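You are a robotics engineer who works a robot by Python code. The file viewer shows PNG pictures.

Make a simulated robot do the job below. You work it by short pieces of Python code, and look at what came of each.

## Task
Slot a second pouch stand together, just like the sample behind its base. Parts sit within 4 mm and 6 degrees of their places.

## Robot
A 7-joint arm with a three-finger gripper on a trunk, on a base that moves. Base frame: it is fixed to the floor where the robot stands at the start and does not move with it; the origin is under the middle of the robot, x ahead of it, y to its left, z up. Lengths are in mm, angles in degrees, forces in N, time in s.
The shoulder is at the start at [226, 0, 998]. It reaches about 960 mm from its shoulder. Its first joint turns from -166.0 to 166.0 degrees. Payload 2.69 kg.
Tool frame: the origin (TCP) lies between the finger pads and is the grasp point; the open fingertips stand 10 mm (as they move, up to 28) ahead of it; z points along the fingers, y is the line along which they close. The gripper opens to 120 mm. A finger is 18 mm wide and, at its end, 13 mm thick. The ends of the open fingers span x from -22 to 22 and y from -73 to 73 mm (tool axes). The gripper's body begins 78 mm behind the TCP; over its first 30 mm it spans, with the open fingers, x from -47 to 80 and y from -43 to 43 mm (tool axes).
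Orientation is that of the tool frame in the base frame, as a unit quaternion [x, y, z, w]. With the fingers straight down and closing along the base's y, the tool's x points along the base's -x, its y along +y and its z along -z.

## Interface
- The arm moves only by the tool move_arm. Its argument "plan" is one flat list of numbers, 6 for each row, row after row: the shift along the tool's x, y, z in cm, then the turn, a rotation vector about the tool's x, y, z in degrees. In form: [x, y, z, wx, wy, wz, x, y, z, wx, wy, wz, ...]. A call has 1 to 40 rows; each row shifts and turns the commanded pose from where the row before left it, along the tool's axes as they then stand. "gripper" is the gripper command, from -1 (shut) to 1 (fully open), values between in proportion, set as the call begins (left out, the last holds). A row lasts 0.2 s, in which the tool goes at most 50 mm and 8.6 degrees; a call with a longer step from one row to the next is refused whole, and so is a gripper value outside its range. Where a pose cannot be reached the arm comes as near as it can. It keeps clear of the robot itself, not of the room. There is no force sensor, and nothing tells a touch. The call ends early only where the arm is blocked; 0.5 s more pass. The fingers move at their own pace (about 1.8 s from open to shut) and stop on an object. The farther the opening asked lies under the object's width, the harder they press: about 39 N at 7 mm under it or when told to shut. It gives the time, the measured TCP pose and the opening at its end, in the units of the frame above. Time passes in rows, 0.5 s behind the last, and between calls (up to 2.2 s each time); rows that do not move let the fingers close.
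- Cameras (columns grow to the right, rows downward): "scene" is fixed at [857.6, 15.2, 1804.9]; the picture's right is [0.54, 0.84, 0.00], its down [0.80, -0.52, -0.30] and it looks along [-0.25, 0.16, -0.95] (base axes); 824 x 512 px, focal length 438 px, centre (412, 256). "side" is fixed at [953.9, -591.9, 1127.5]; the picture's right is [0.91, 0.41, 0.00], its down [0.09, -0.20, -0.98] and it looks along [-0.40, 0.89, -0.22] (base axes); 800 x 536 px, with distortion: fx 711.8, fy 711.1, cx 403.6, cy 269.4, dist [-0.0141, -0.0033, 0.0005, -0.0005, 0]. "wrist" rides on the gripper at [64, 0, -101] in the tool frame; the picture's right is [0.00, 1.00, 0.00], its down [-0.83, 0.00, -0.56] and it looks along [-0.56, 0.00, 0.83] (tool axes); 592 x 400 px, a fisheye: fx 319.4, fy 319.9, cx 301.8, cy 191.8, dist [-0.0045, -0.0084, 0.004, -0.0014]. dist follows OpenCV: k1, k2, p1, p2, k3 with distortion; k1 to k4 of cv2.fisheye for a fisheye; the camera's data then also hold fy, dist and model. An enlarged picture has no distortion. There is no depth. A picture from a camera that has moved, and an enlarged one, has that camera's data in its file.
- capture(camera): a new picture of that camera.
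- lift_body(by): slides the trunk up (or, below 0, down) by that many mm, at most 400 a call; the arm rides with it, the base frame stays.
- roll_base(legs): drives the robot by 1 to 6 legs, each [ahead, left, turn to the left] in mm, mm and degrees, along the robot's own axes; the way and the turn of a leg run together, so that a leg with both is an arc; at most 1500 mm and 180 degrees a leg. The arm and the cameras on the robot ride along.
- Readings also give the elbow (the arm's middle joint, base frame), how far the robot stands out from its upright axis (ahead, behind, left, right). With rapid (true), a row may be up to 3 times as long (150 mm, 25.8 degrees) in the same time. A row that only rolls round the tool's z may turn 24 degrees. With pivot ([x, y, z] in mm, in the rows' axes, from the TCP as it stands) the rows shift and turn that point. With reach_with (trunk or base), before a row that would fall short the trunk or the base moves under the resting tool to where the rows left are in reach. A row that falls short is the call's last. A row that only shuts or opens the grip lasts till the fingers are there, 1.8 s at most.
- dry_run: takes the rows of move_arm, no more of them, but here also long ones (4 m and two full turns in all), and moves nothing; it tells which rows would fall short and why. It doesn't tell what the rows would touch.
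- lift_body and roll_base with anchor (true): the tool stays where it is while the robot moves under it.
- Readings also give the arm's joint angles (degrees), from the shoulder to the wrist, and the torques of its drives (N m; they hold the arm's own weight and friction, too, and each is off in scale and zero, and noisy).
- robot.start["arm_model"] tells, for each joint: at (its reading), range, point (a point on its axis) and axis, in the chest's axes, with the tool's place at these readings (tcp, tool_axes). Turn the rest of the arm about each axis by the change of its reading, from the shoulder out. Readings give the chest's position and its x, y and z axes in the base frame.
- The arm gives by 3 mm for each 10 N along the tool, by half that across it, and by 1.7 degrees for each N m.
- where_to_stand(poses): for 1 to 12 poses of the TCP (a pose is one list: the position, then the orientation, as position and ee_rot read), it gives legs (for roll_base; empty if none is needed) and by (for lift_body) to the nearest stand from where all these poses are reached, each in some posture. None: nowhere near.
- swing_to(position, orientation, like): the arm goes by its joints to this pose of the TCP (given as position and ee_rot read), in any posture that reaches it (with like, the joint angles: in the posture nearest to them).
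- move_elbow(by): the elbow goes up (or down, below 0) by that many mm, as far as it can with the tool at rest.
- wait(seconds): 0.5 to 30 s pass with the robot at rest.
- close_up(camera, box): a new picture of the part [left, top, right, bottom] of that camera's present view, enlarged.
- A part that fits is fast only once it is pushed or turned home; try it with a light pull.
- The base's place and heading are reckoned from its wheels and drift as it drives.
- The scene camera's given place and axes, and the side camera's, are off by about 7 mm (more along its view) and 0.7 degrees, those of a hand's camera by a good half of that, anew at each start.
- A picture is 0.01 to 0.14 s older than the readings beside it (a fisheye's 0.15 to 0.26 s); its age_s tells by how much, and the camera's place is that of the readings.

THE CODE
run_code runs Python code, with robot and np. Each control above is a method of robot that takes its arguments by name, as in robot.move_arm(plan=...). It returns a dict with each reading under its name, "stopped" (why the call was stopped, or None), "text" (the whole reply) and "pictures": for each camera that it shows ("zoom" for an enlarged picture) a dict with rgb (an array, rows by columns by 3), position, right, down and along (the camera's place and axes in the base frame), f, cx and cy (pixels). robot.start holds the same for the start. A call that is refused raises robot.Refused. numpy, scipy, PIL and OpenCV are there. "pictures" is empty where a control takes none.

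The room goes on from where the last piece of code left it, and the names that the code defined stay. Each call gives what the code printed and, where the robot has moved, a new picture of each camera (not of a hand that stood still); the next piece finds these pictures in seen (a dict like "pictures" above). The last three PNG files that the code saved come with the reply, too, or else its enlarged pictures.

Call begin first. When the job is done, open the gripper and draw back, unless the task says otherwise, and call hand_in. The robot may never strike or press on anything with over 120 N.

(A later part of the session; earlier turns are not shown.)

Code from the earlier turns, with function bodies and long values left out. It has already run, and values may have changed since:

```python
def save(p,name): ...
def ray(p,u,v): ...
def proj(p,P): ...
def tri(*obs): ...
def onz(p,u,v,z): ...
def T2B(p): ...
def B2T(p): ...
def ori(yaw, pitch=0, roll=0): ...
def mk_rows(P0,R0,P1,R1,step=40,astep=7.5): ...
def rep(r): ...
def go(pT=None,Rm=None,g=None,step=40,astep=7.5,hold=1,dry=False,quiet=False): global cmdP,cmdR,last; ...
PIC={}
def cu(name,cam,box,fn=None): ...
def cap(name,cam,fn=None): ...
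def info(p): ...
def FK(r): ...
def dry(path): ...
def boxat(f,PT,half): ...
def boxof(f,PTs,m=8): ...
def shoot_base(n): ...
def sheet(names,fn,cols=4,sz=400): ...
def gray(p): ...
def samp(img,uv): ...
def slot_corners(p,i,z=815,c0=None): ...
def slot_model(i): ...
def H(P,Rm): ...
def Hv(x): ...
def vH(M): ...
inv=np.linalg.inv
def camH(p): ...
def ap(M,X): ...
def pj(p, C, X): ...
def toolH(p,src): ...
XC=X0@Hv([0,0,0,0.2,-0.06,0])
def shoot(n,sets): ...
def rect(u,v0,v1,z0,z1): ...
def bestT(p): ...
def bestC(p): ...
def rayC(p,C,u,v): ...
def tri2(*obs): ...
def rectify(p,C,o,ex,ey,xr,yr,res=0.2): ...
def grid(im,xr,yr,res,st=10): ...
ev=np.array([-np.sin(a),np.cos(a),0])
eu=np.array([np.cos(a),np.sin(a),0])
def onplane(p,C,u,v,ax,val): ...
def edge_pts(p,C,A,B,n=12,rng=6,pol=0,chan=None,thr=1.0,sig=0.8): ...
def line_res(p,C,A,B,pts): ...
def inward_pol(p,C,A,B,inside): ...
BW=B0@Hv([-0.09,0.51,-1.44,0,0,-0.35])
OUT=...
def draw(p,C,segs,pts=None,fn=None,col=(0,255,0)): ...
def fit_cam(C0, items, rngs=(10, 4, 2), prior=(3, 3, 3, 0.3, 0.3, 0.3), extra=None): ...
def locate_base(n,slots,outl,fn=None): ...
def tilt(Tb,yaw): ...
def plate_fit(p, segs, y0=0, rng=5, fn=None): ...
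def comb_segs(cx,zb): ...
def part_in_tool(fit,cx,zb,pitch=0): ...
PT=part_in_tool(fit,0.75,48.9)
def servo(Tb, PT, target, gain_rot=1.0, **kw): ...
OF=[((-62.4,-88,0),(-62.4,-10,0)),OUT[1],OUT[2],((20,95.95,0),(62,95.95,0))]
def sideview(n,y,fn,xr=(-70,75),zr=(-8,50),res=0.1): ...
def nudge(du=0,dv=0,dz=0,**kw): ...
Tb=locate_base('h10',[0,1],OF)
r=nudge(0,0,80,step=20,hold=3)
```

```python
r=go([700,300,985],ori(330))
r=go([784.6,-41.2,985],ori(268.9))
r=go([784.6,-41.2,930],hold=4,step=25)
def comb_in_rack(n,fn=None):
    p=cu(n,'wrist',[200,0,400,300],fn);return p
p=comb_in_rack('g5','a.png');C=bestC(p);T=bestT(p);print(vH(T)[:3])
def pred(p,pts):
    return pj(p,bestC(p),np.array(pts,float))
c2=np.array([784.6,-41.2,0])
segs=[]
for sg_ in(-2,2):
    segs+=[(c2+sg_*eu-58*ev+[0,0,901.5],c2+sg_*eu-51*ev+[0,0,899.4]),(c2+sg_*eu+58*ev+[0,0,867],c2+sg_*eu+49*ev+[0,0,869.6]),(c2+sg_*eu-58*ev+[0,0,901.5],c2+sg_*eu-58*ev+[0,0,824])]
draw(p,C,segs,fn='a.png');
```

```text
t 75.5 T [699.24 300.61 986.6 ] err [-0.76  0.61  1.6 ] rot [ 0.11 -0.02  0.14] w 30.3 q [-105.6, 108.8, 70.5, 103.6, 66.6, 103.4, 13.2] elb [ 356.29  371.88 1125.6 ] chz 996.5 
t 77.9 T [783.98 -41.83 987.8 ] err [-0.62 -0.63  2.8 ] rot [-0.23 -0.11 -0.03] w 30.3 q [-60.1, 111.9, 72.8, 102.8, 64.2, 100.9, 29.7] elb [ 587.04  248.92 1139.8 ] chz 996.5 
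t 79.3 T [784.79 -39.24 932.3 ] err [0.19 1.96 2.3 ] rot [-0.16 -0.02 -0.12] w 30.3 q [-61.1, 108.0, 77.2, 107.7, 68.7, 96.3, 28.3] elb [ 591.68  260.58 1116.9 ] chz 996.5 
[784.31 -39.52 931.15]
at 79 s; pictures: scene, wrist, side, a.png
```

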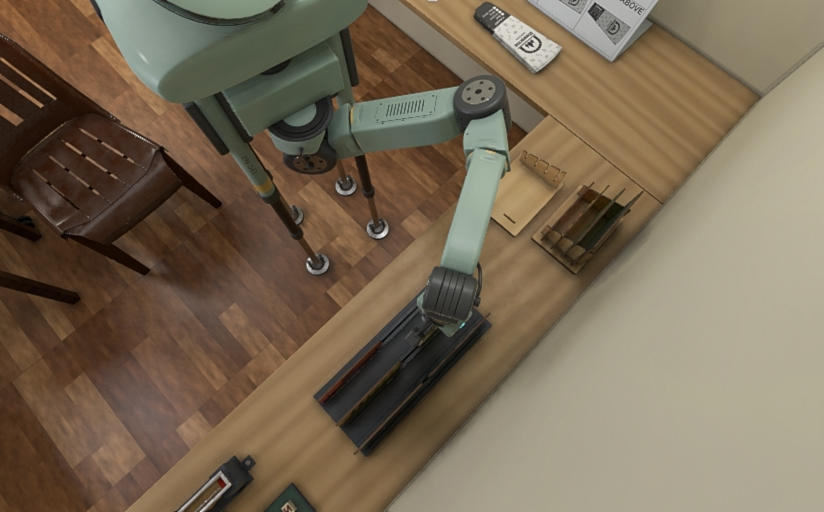

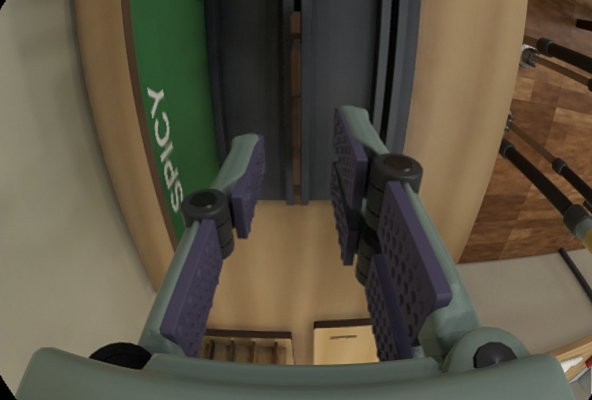

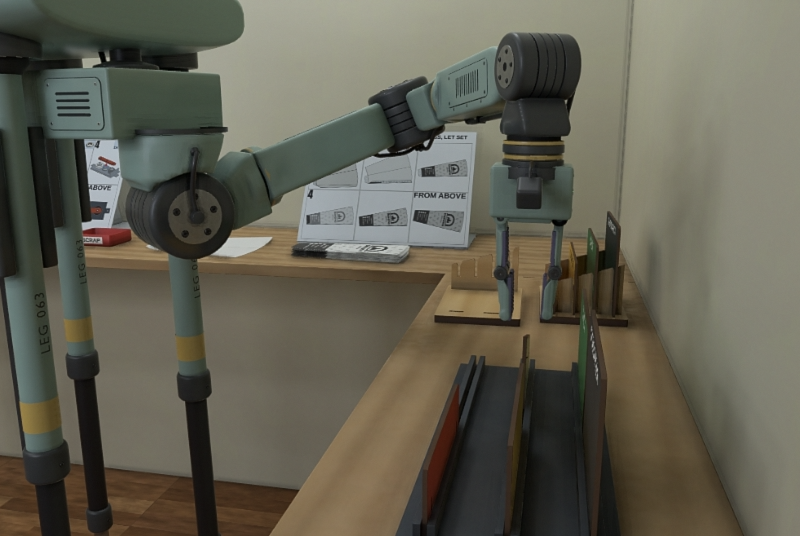

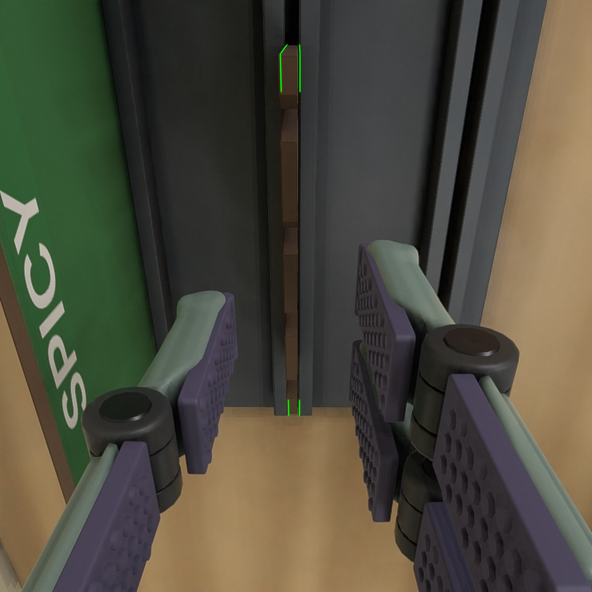

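```python
r=go([785.0,-41.5,870],hold=4,step=25)
p=comb_in_rack('g6','a.png')
r=go(g=-1,hold=6)
p=comb_in_rack('g7','b.png')
```

```text
t 80.8 T [783.35 -40.14 870.  ] err [-1.65  1.36  0.  ] rot [-0.16 -0.02 -0.12] w 30.3 q [-61.1, 104.0, 82.9, 111.5, 74.2, 91.5, 26.7] elb [ 596.85  268.73 1088.9 ] chz 996.5 
t 83.2 T [783.76 -40.14 869.9 ] err [-1.24  1.36 -0.1 ] rot [ 0.    0.   -0.19] w 4.0 q [-61.2, 104.0, 82.9, 111.6, 74.4, 91.3, 26.6] elb [ 596.85  268.73 1088.9 ] chz 996.5
at 83 s; pictures: scene, wrist, side, a.png, b.png
```

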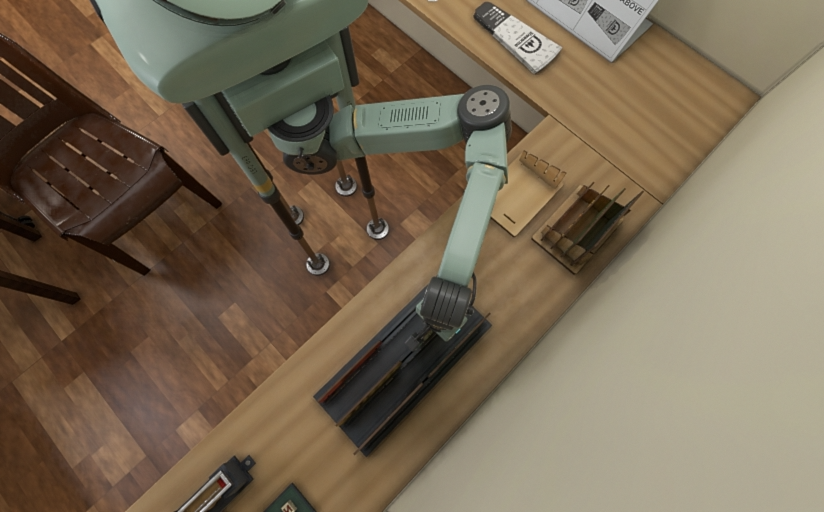

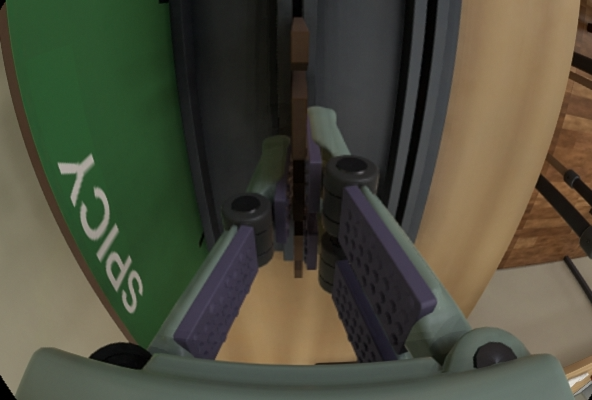

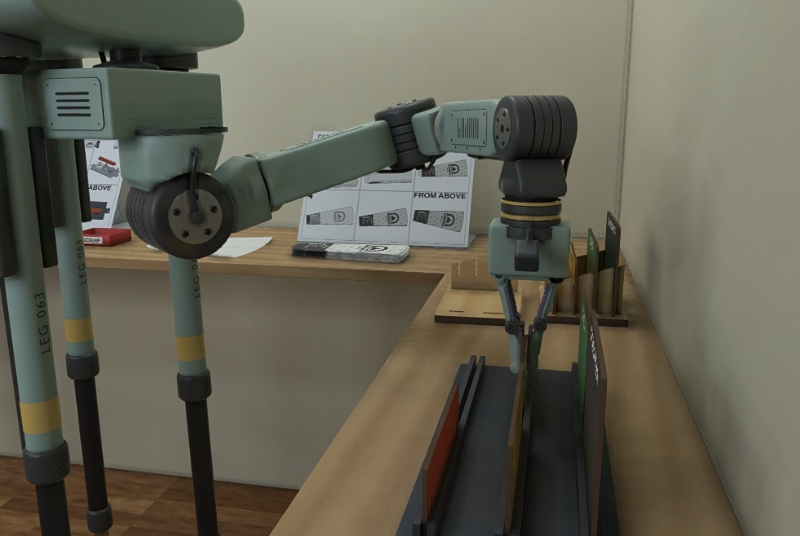

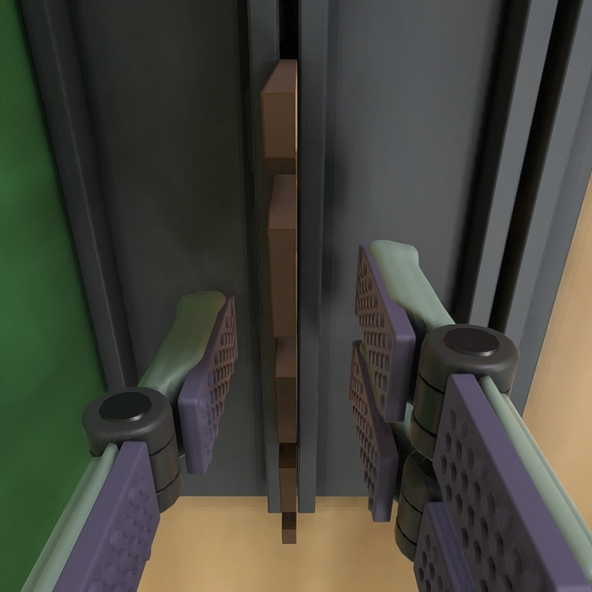

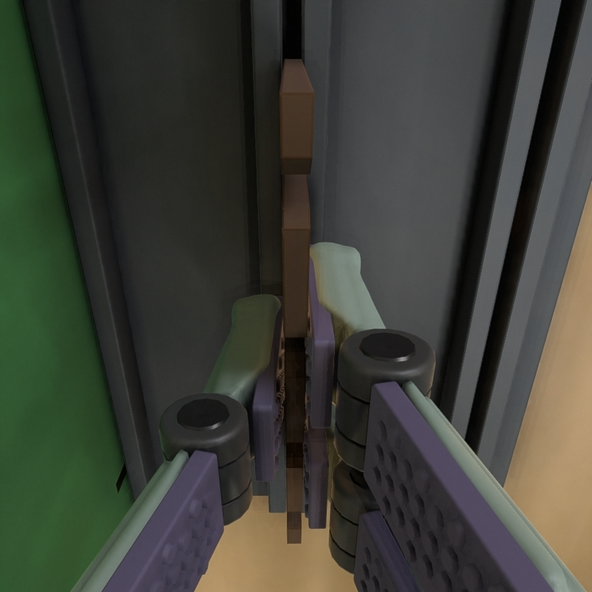

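```python
r=go([785.0,-41.5,900],step=8,hold=2)
r=go([785.0,-41.5,985],step=25,hold=1)
r=go([730,120,985],ori(290))
r=go([702,274,960],ori(360.6))
r=go([702,274,895],hold=4,step=20)
f=cap('i1f','wrist')
pa=cu('i1n','wrist',[260,5,340,105]);pb=cu('i1b','wrist',[260,225,340,305])
sg=comb_segs(0.3,48.9)
f1=plate_fit(pa,sg[1:5],y0=1,rng=14,fn='a.png');f2=plate_fit(pb,sg[5:],y0=0,rng=10);print(f1,f2)
ON=[((-62.4,10,0),(-62.4,50,0)),OUT[1],((30,-95.95,0),(62,-95.95,0))]
sideview('i1s',-72,'b.png',zr=(-8,70))
```

```text
t 84.5 T [783.46 -42.32 901.1 ] err [-1.54 -0.82  1.1 ] rot [-0.16 -0.02  0.04] w 4.0 q [-61.0, 106.0, 80.0, 109.8, 71.4, 93.8, 27.4] elb [ 594.74  267.16 1099.6 ] chz 996.5 
t 85.8 T [783.52 -41.62 986.8 ] err [-1.48 -0.12  1.8 ] rot [-0.16 -0.02 -0.12] w 4.0 q [-60.0, 111.8, 72.9, 102.9, 64.4, 100.7, 29.5] elb [ 585.59  248.44 1140.5 ] chz 996.4 
t 87.4 T [731.65 119.58 986.4 ] err [ 1.65 -0.42  1.4 ] rot [ 0.05 -0.16 -0.13] w 4.0 q [-86.9, 109.0, 67.2, 112.6, 63.3, 102.3, 24.5] elb [ 461.61  345.31 1128.3 ] chz 999.2 
t 89.8 T [700.23 274.21 959.7 ] err [-1.77  0.21 -0.3 ] rot [-0.01  0.11 -0.18] w 4.0 q [-105.7, 109.8, 73.5, 108.7, 65.9, 98.2, -21.3] elb [ 354.2   367.75 1129.3 ] chz 998.4 
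t 91.4 T [701.45 274.14 894.1 ] err [-0.55  0.14 -0.9 ] rot [-0.01  0.11 -0.07] w 4.0 q [-106.0, 105.5, 79.6, 113.5, 71.8, 92.9, -22.9] elb [ 357.89  378.39 1105.2 ] chz 998.3 
[[ 58.2    8.9   -1.2    2.6    0.7    3.8 ]
 [ 58.2  -20.1   -0.93   2.82   0.94   3.75]
 [ 54.3  -29.5   -1.     2.96   0.98   3.96]
 [ 36.8  -24.25  -1.15   2.81   0.83   3.95]] [[-53.7    2.9   -2.1    1.88  -0.11   3.98]]
at 91 s; pictures: scene, wrist, side, a.png, b.png
```

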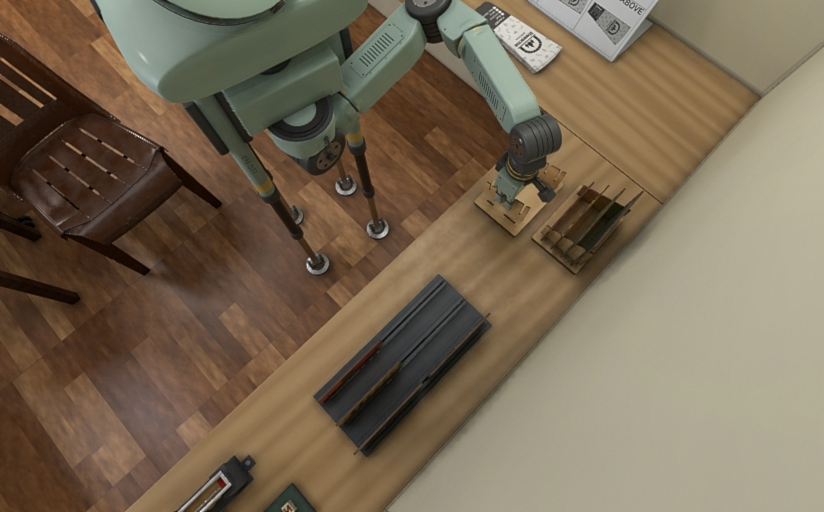

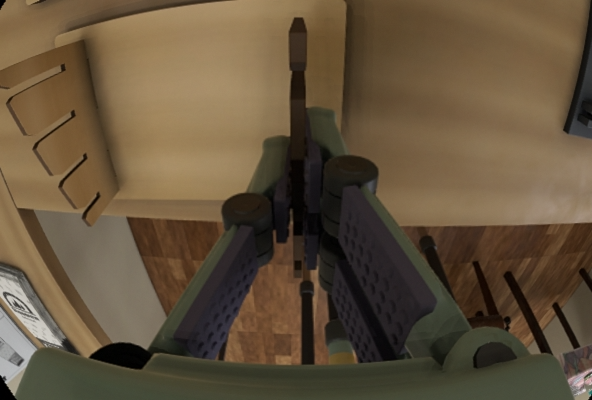

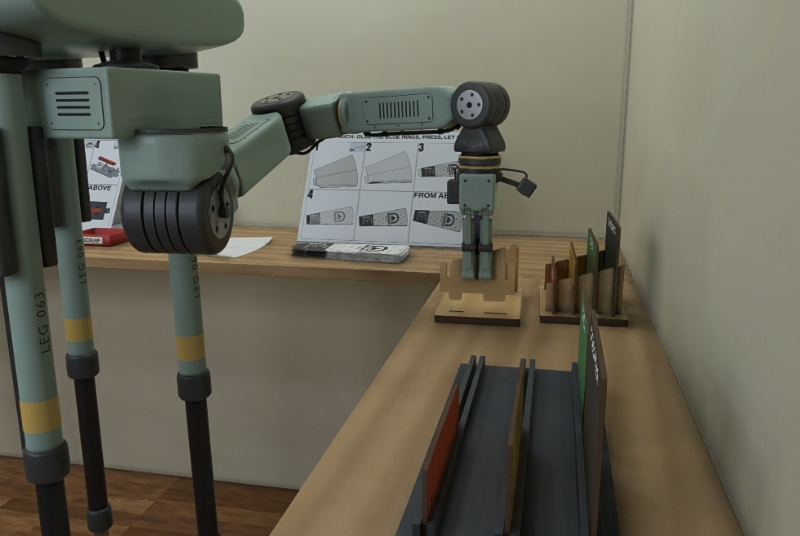

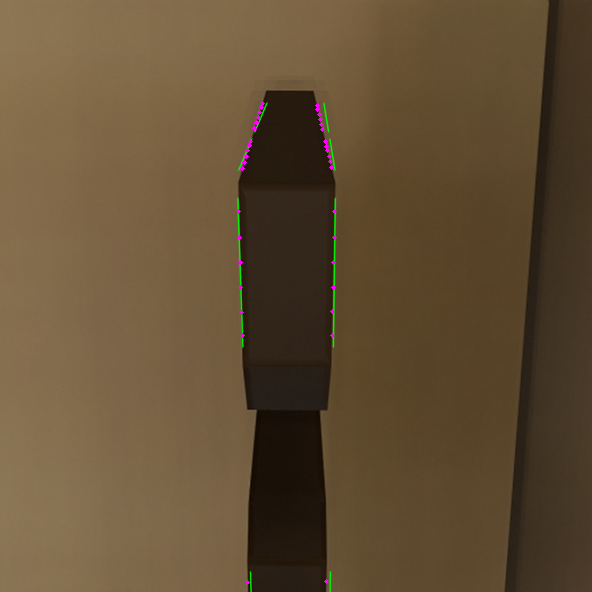

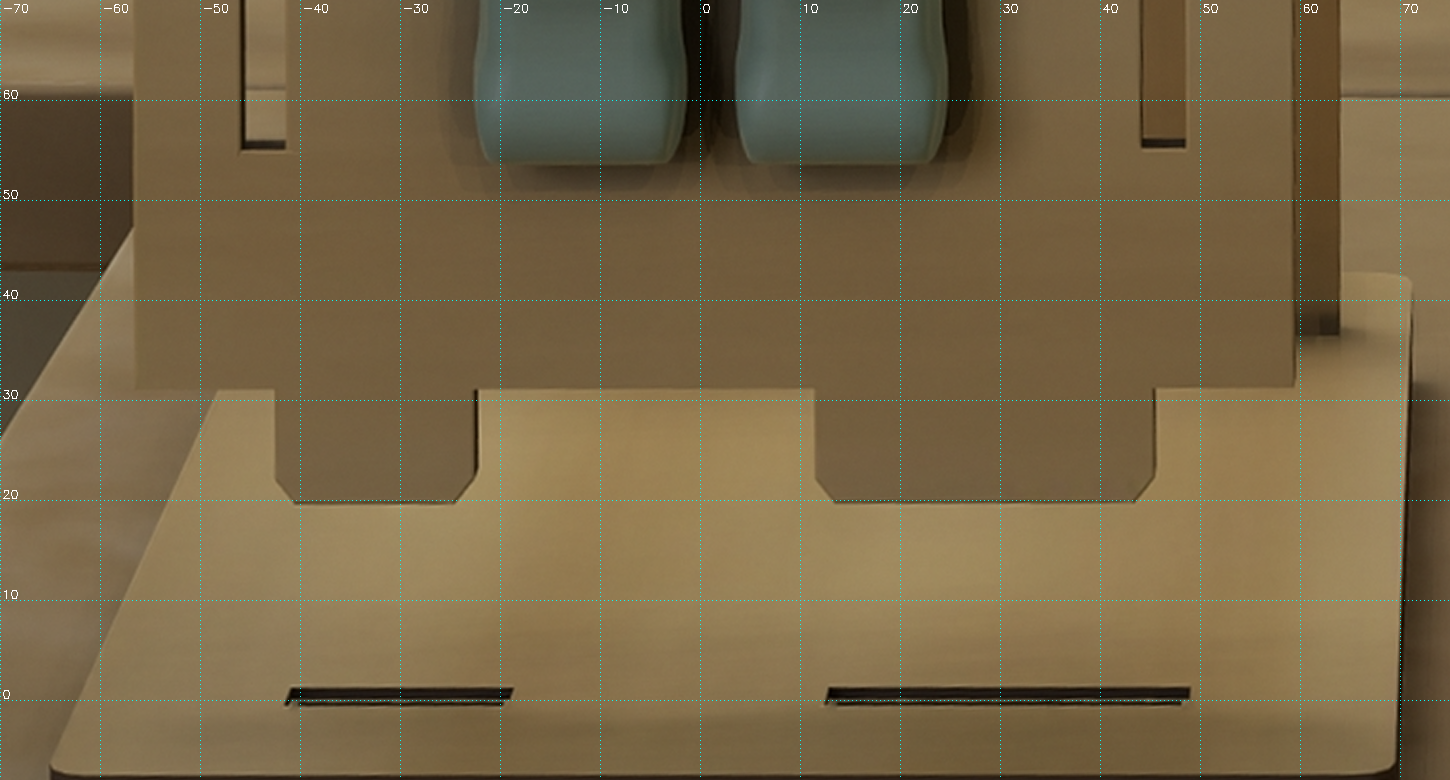

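```python
PT1=PT.copy()
PT=part_in_tool(np.vstack([f1,f2]),0.35,48.9)
print(vH(PT1),vH(PT))
def locate_base2(n,items,fn=None,rngs=(8,4,2),boxpts=None):
    f=cap(n+'f','wrist')
    p=cu(n+'w','wrist',boxof(f,boxpts or [(636,248,815),(636,441,815),(770,248,815),(770,441,815)],m=4))
    C,x,st,M=fit_cam(inv(BW)@bestC(p),[(p,A,B,ins) for A,B,ins in items],rngs=rngs,prior=(2,2,2,.12,.12,.15))
    print('corr',x,st)
    if fn: draw(p,C,[i[:2] for i in items],np.vstack([m[3] for m in M]),fn)
    p['Cb']=C
    return C@inv(XC)
O=(0,0,0)
ON=[((-62.4,-15,0),(-62.4,55,0),O),((69.5,-88,0),(69.5,88,0),O),((25,-95.95,0),(62,-95.95,0),O),((-50,68,0),(58,68,0),O)]
Tb=locate_base2('i1',ON,'a.png');print(vH(Tb@PT))
```

```text
plane 0.3308588908865598 [ 0.44 -0.48]
[   0.6     0.1    48.9  -179.73   -0.75    0.  ] [   0.35   -0.08   48.9  -179.52   -0.69    0.  ]
corr [-0.38  3.54  1.25  0.8  -0.28  0.16] [(14, 0.08), (14, 0.02), (14, 0.08), (14, 0.56)]
[  1.02 -70.14  32.64   0.67  -0.95  -0.28]
at 91 s; pictures: a.png
```

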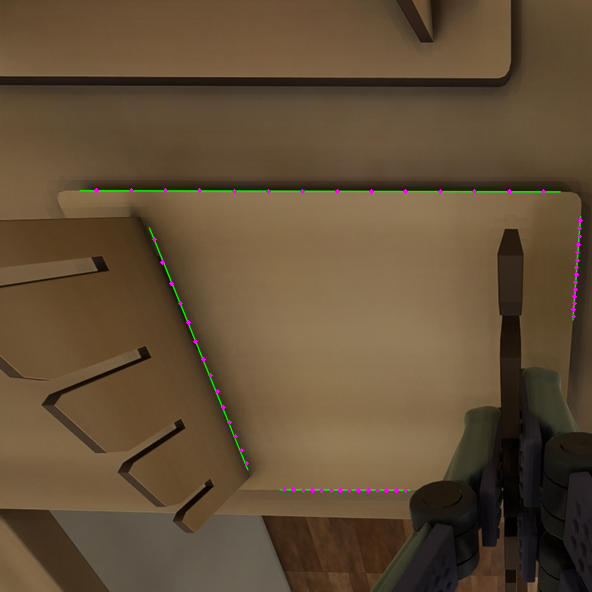

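```python
ON=[((-62.4,-15,0),(-62.4,55,0),O),((69.5,-88,0),(69.5,88,0),O),((25,-95.95,0),(62,-95.95,0),O)]
Tb=locate_base2('i1',ON+[((58,95.95,0),(64,95.95,0),O)],'a.png');print(vH(Tb@PT))
Tb=locate_base2('i1',ON,'a.png');print(vH(Tb@PT))
r=servo(Tb,PT,Hv([3.6,-70,14,0,0,0]),step=10,hold=4)
Tb=locate_base2('i2',ON,'a.png');print(vH(Tb@PT))
sideview('i2s',-72,'b.png')
```

```text
corr [-0.91  0.61  0.98  0.01 -0.09  0.26] [(14, 0.03), (14, 0.02), (14, 0.03), (8, 0.02)]
[  1.54 -70.17  32.11   0.45  -0.16  -0.27]
corr [-0.95  0.55  0.96 -0.01 -0.08  0.27] [(14, 0.03), (14, 0.02), (14, 0.03)]
[  1.55 -70.16  32.11   0.44  -0.14  -0.27]
move [  2.17   0.55 -18.11] [-0.44  0.14  0.27]
t 92.7 T [703.54 273.86 876.7 ] err [-0.63 -0.69 -0.19] rot [-0.02  0.09 -0.14] w 4.0 q [-105.5, 104.2, 81.6, 113.6, 73.2, 91.7, -23.1] elb [ 357.83  381.69 1092.5 ] chz 998.4 
corr [-1.15 -0.14  0.84 -0.   -0.06  0.23] [(14, 0.03), (14, 0.03), (14, 0.03)]
[  4.47 -70.22  14.01  -0.05   0.06   0.04]
at 93 s; pictures: scene, wrist, side, a.png, b.png
```

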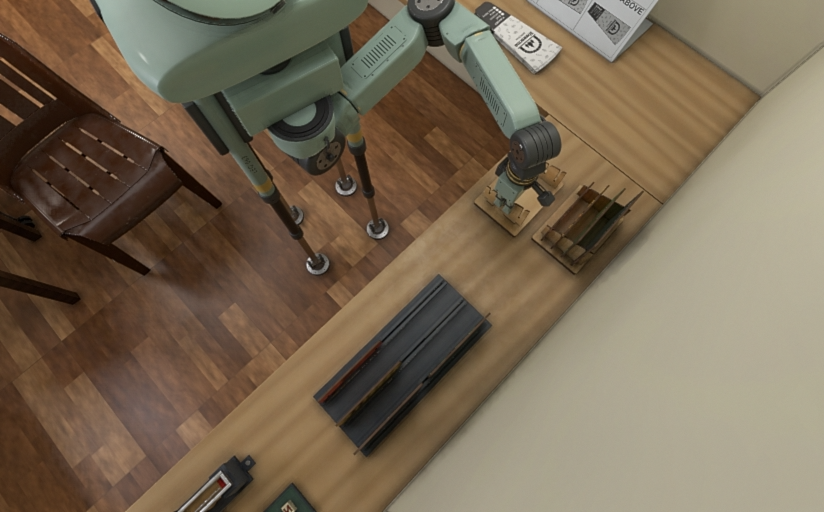

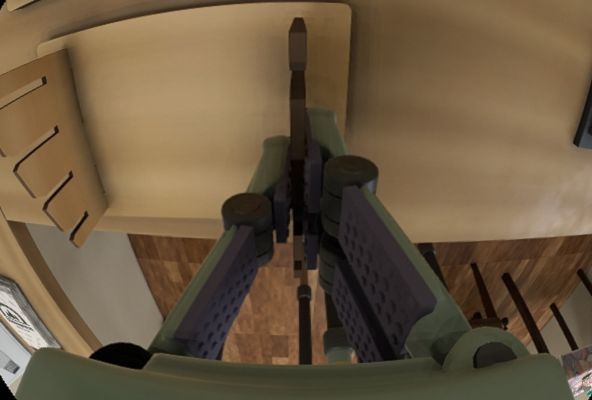

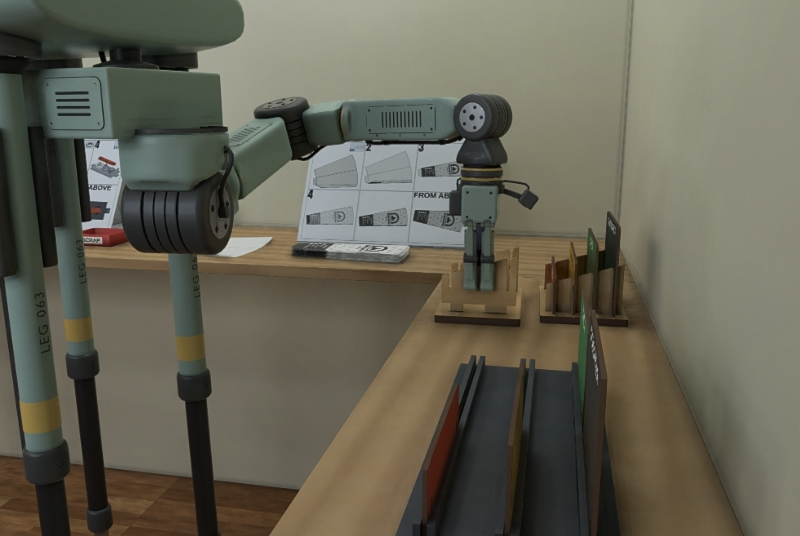

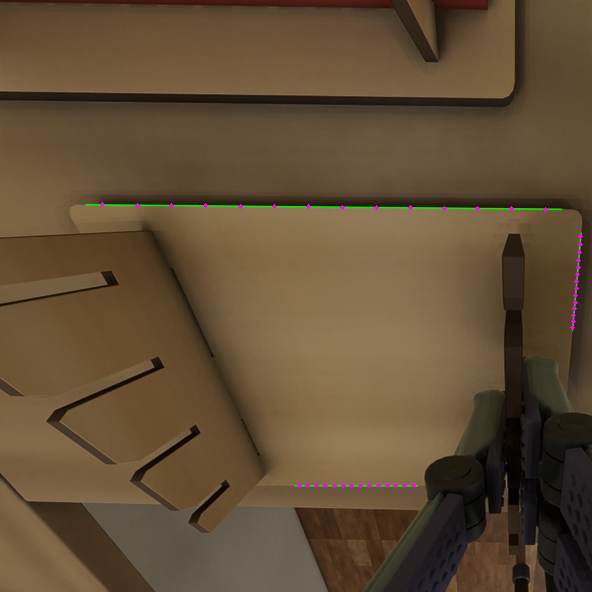

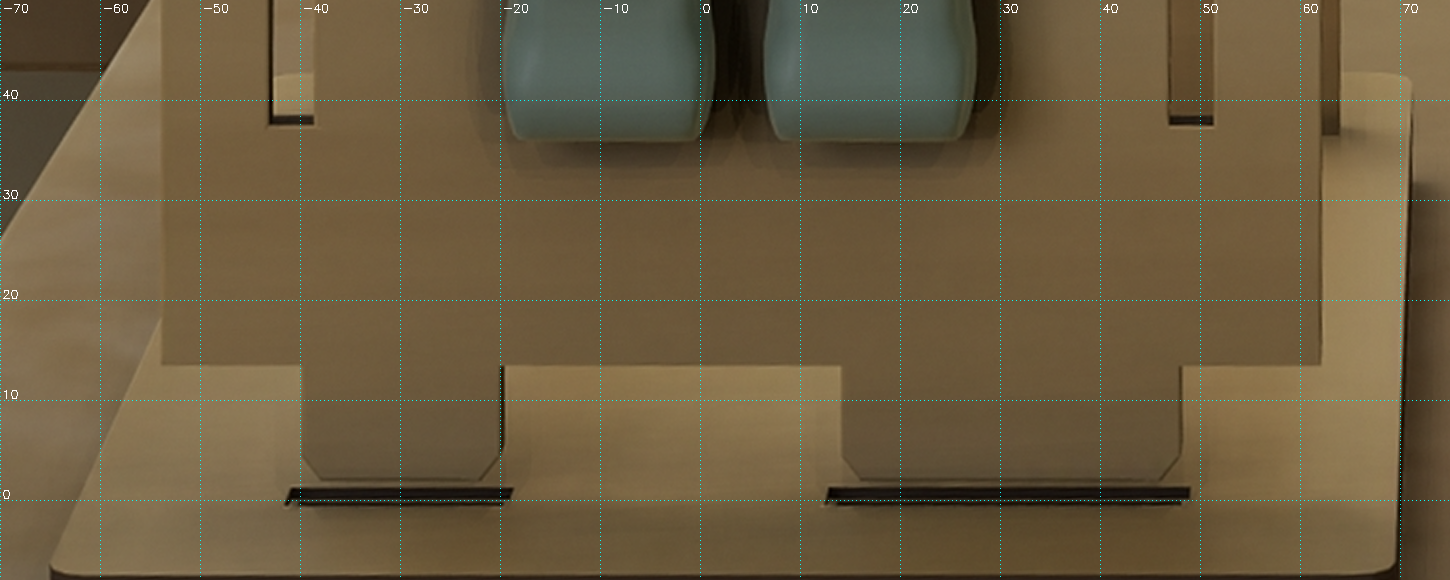

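```python
PT[0,3]-=0.3
r=servo(Tb,PT,Hv([3.7,-70,8.3,0,0,0]),gain_rot=0.3,step=2,hold=3)
print(r['joint torques'])
Tb=locate_base2('i3',ON);print(vH(Tb@PT))
sideview('i3s',-72,'b.png')
```

```text
move [-0.52  0.18 -5.71] [ 0.01 -0.02 -0.01]
t 94.0 T [703.18 274.55 872.2 ] err [-0.46 -0.18  1.02] rot [ 0.07  0.2  -0.15] w 4.0 q [-105.6, 104.0, 82.0, 113.8, 73.6, 91.4, -23.1] elb [ 359.5   380.48 1089.1 ] chz 998.4 
[-0.2, 10.58, -10.25, -2.27, -0.13, -0.12, 0.07]
corr [-1.33  1.09 -0.19 -0.02 -0.04  0.27] [(14, 0.02), (14, 0.03), (14, 0.03)]
[  3.31 -69.44  10.83  -0.     0.01   0.03]
at 94 s; pictures: scene, wrist, side, b.png
```

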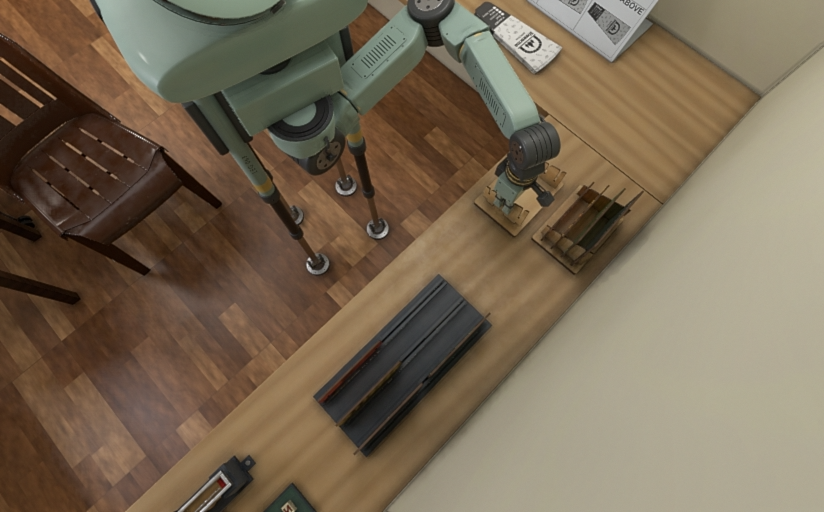

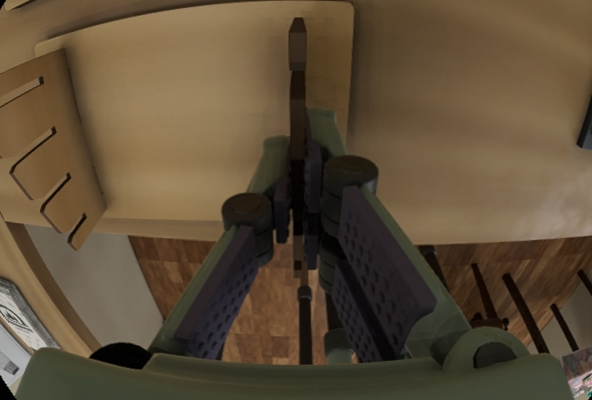

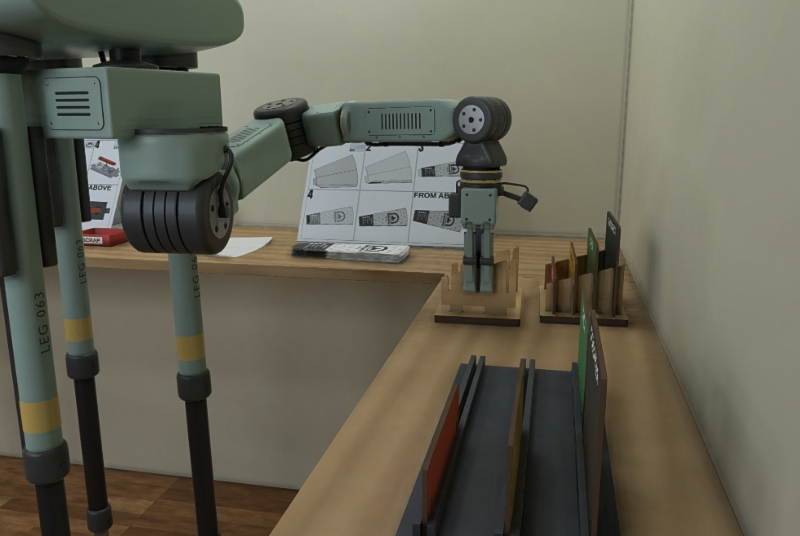

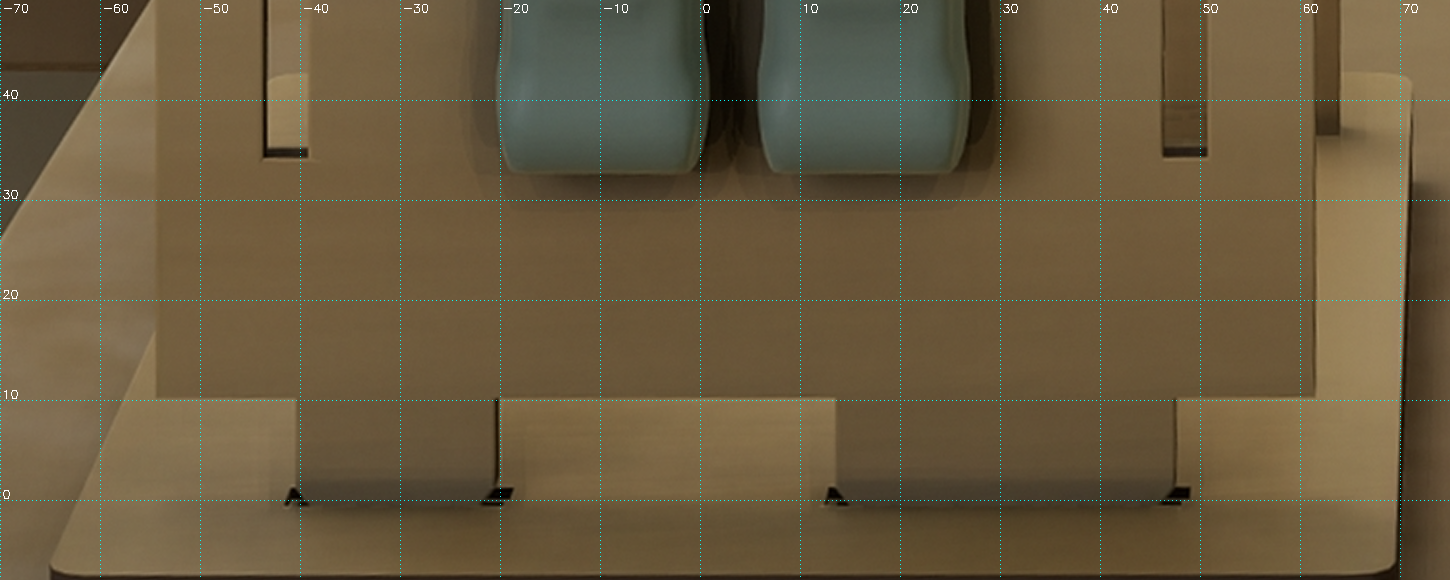

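```python
r=nudge(0.2,-0.8,0.3,step=0.3,hold=3)
print(r['joint torques'])
Tb=locate_base2('i4',ON);print(vH(Tb@PT))
sideview('i4s',-72,'b.png')
```

```text
t 95.3 T [703.51 274.17 872.2 ] err [-0.34  0.24  0.72] rot [ 0.08  0.09 -0.15] w 4.0 q [-105.5, 104.0, 82.0, 113.8, 73.6, 91.4, -23.3] elb [ 359.34  381.55 1091.8 ] chz 998.4 
[0.22, 10.44, -11.7, -2.34, -0.21, -0.29, 0.09]
corr [-1.52  1.01 -0.15 -0.02 -0.07  0.22] [(14, 0.02), (14, 0.04), (14, 0.03)]
[  3.64 -69.76  10.86   0.05   0.07   0.1 ]
at 95 s; pictures: scene, wrist, side, b.png
```

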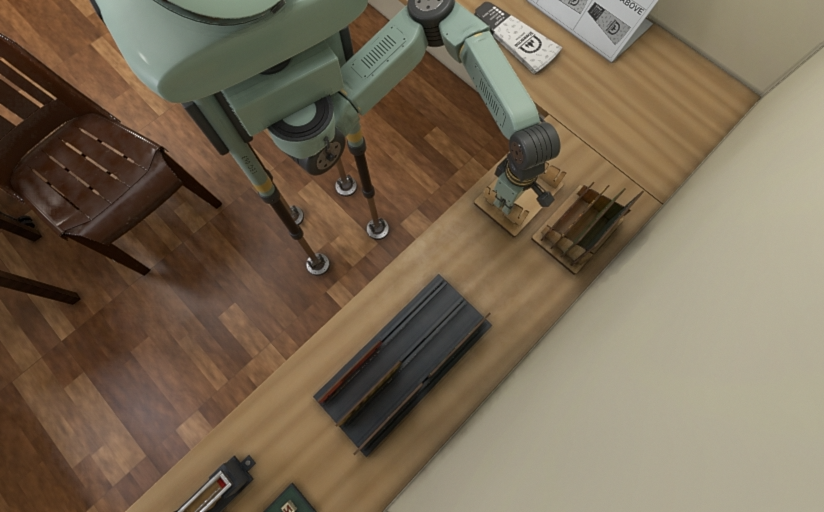

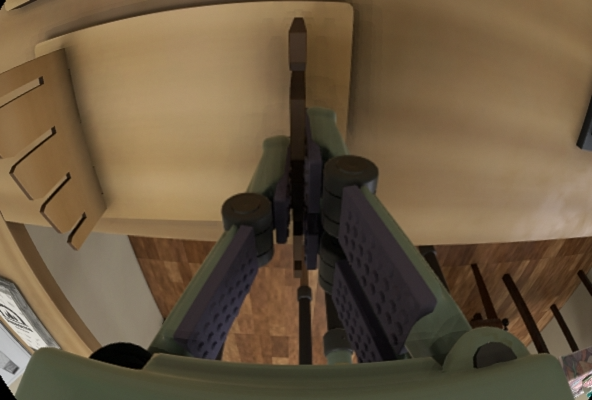

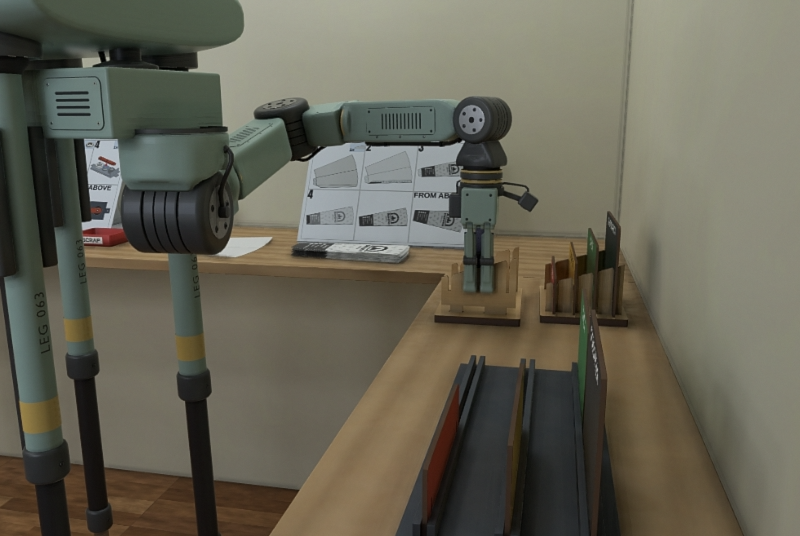

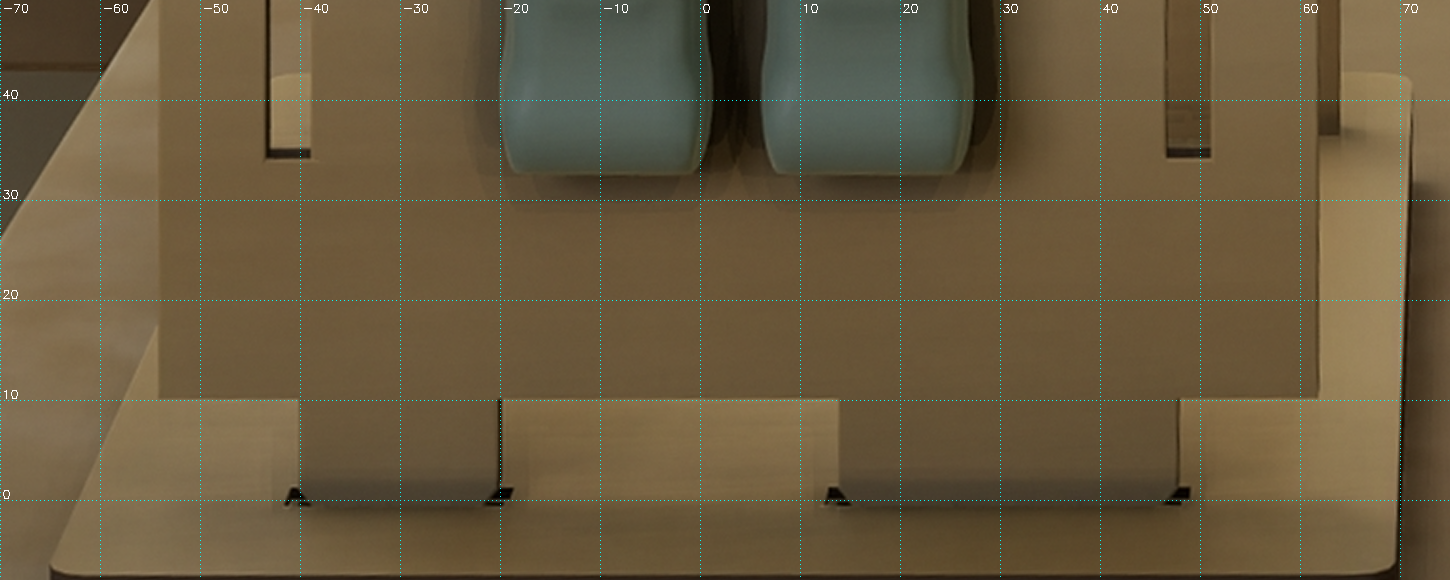

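```python
r=nudge(-0.1,-0.4,0,step=0.3,hold=3)
print(r['joint torques'])
Tb=locate_base2('i5',ON);print(vH(Tb@PT))
if (Tb@PT)[2,3]<10.2:
    r=nudge(0,0.3,-5,step=1.5,hold=2)
    Tb=locate_base2('i6',ON);print(vH(Tb@PT))
sideview('i5s',-72,'b.png')
```

```text
t 96.4 T [704.25 273.39 872.1 ] err [ 0.5  -0.15  0.62] rot [ 0.08  0.09 -0.15] w 4.0 q [-105.6, 104.0, 82.0, 114.1, 73.6, 91.3, -23.4] elb [ 358.19  384.58 1089.5 ] chz 998.3 
[-0.49, 11.09, -12.58, -2.51, -0.11, -0.1, 0.06]
corr [-1.85  0.71  0.75 -0.01 -0.08  0.25] [(14, 0.03), (14, 0.03), (14, 0.03)]
[  3.13 -70.27   9.73   0.05   0.05   0.03]
t 97.7 T [702.58 273.26 866.6 ] err [-1.17 -0.57  0.12] rot [-0.03  0.07 -0.15] w 4.0 q [-105.6, 103.6, 82.5, 114.3, 74.1, 91.0, -23.4] elb [ 360.85  383.66 1086.7 ] chz 998.3 
corr [-1.89  0.36  0.09 -0.01 -0.05  0.19] [(14, 0.03), (14, 0.03), (14, 0.04)]
[  3.27 -70.2    4.91  -0.02   0.08   0.06]
at 98 s; pictures: scene, wrist, side, b.png
```

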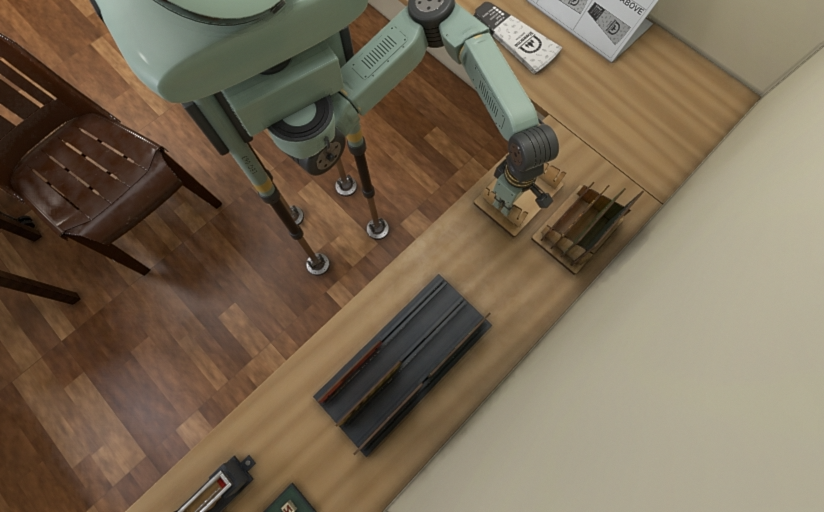

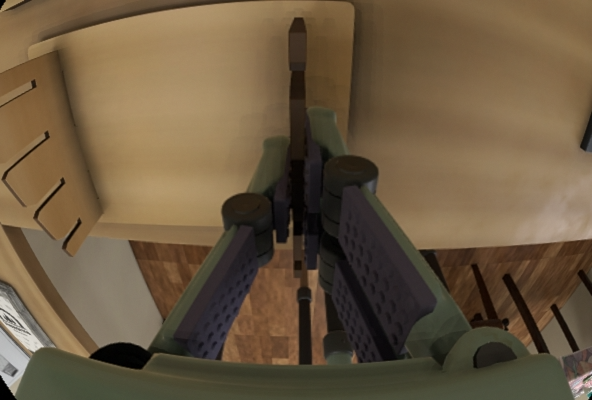

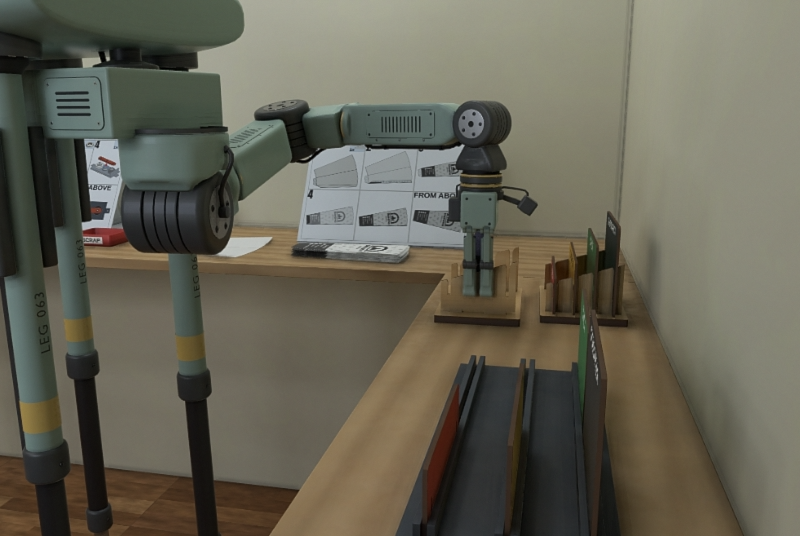

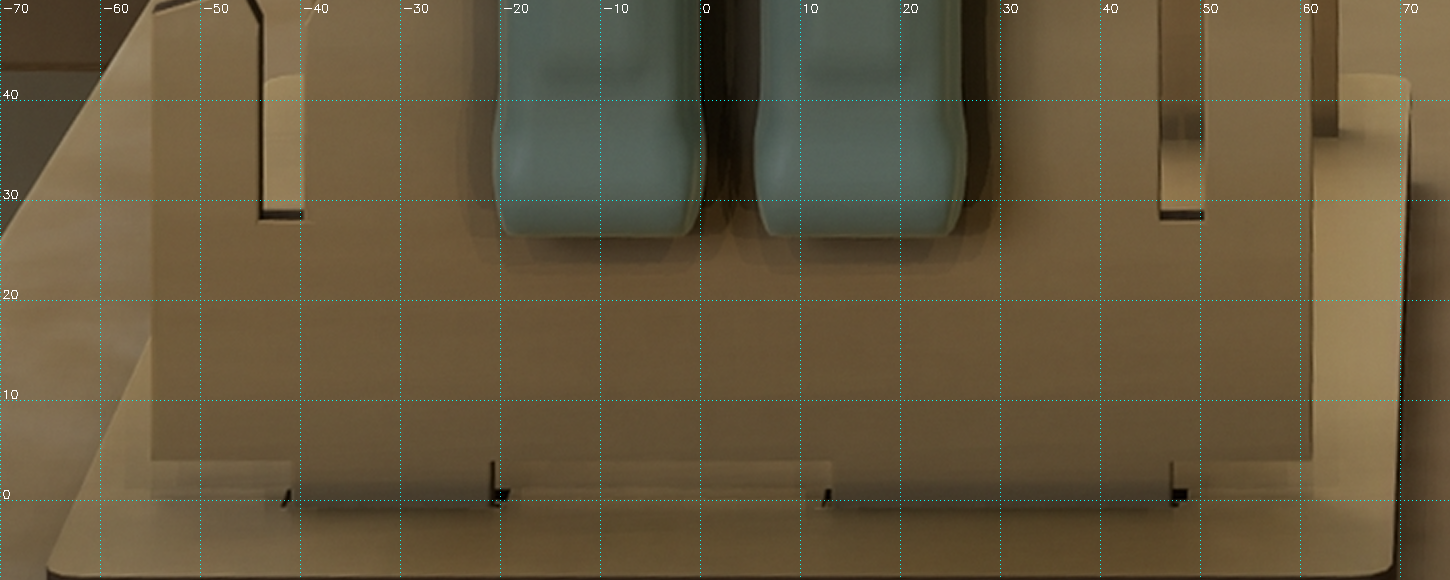

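```python
r=nudge(0.4,0.3,-7.5,step=1.5,hold=3)
print(r['joint torques'])
Tb=locate_base2('i7',ON);print(vH(Tb@PT))
if (Tb@PT)[2,3]<1.2:
    r=nudge(0,0,2,step=1.5,hold=1)
    r=go(g=-0.5,hold=5)
    r=nudge(0,0,80,step=20,hold=3)
sideview('i7s',-72,'b.png')
cu('i7s2','side',boxof(PIC['h1sf'],[(630,415,800),(770,415,900),(630,250,800),(770,250,800)]),'c.png')
```

```text
t 99.6 T [704.39 273.56 862.5 ] err [ 0.24 -0.57  3.52] rot [ 0.07  0.2  -0.15] w 4.0 q [-105.5, 103.3, 83.1, 114.3, 74.6, 90.6, -23.4] elb [ 358.45  383.91 1084.4 ] chz 998.4 
[-0.52, 9.45, -10.15, -1.78, -0.12, -0.2, 0.08]
corr [-1.04  1.27 -0.58 -0.02 -0.17  0.18] [(14, 0.05), (14, 0.03), (14, 0.05)]
[  3.88 -70.14   0.29   0.12   0.03   0.03]
t 100.3 T [704.39 273.56 862.5 ] err [ 0.24 -0.57  1.52] rot [ 0.07  0.2  -0.15] w 4.0 q [-105.5, 103.3, 83.0, 114.3, 74.6, 90.6, -23.4] elb [ 360.73  382.25 1085.2 ] chz 998.3 
t 102.1 T [702.9  274.21 861.4 ] err [-1.25  0.08  0.42] rot [ 0.07  0.2  -0.15] w 29.9 q [-105.6, 103.3, 83.1, 114.4, 74.7, 90.5, -23.4] elb [ 355.37  382.57 1084.4 ] chz 998.3 
t 103.6 T [704.44 273.75 942.5 ] err [ 0.29 -0.38  1.52] rot [ 0.07  0.2  -0.15] w 29.9 q [-105.4, 108.7, 75.4, 109.3, 66.9, 96.7, -21.5] elb [ 359.43  372.6  1120.9 ] chz 998.4
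at 104 s; pictures: scene, wrist, side, b.png, c.png
```

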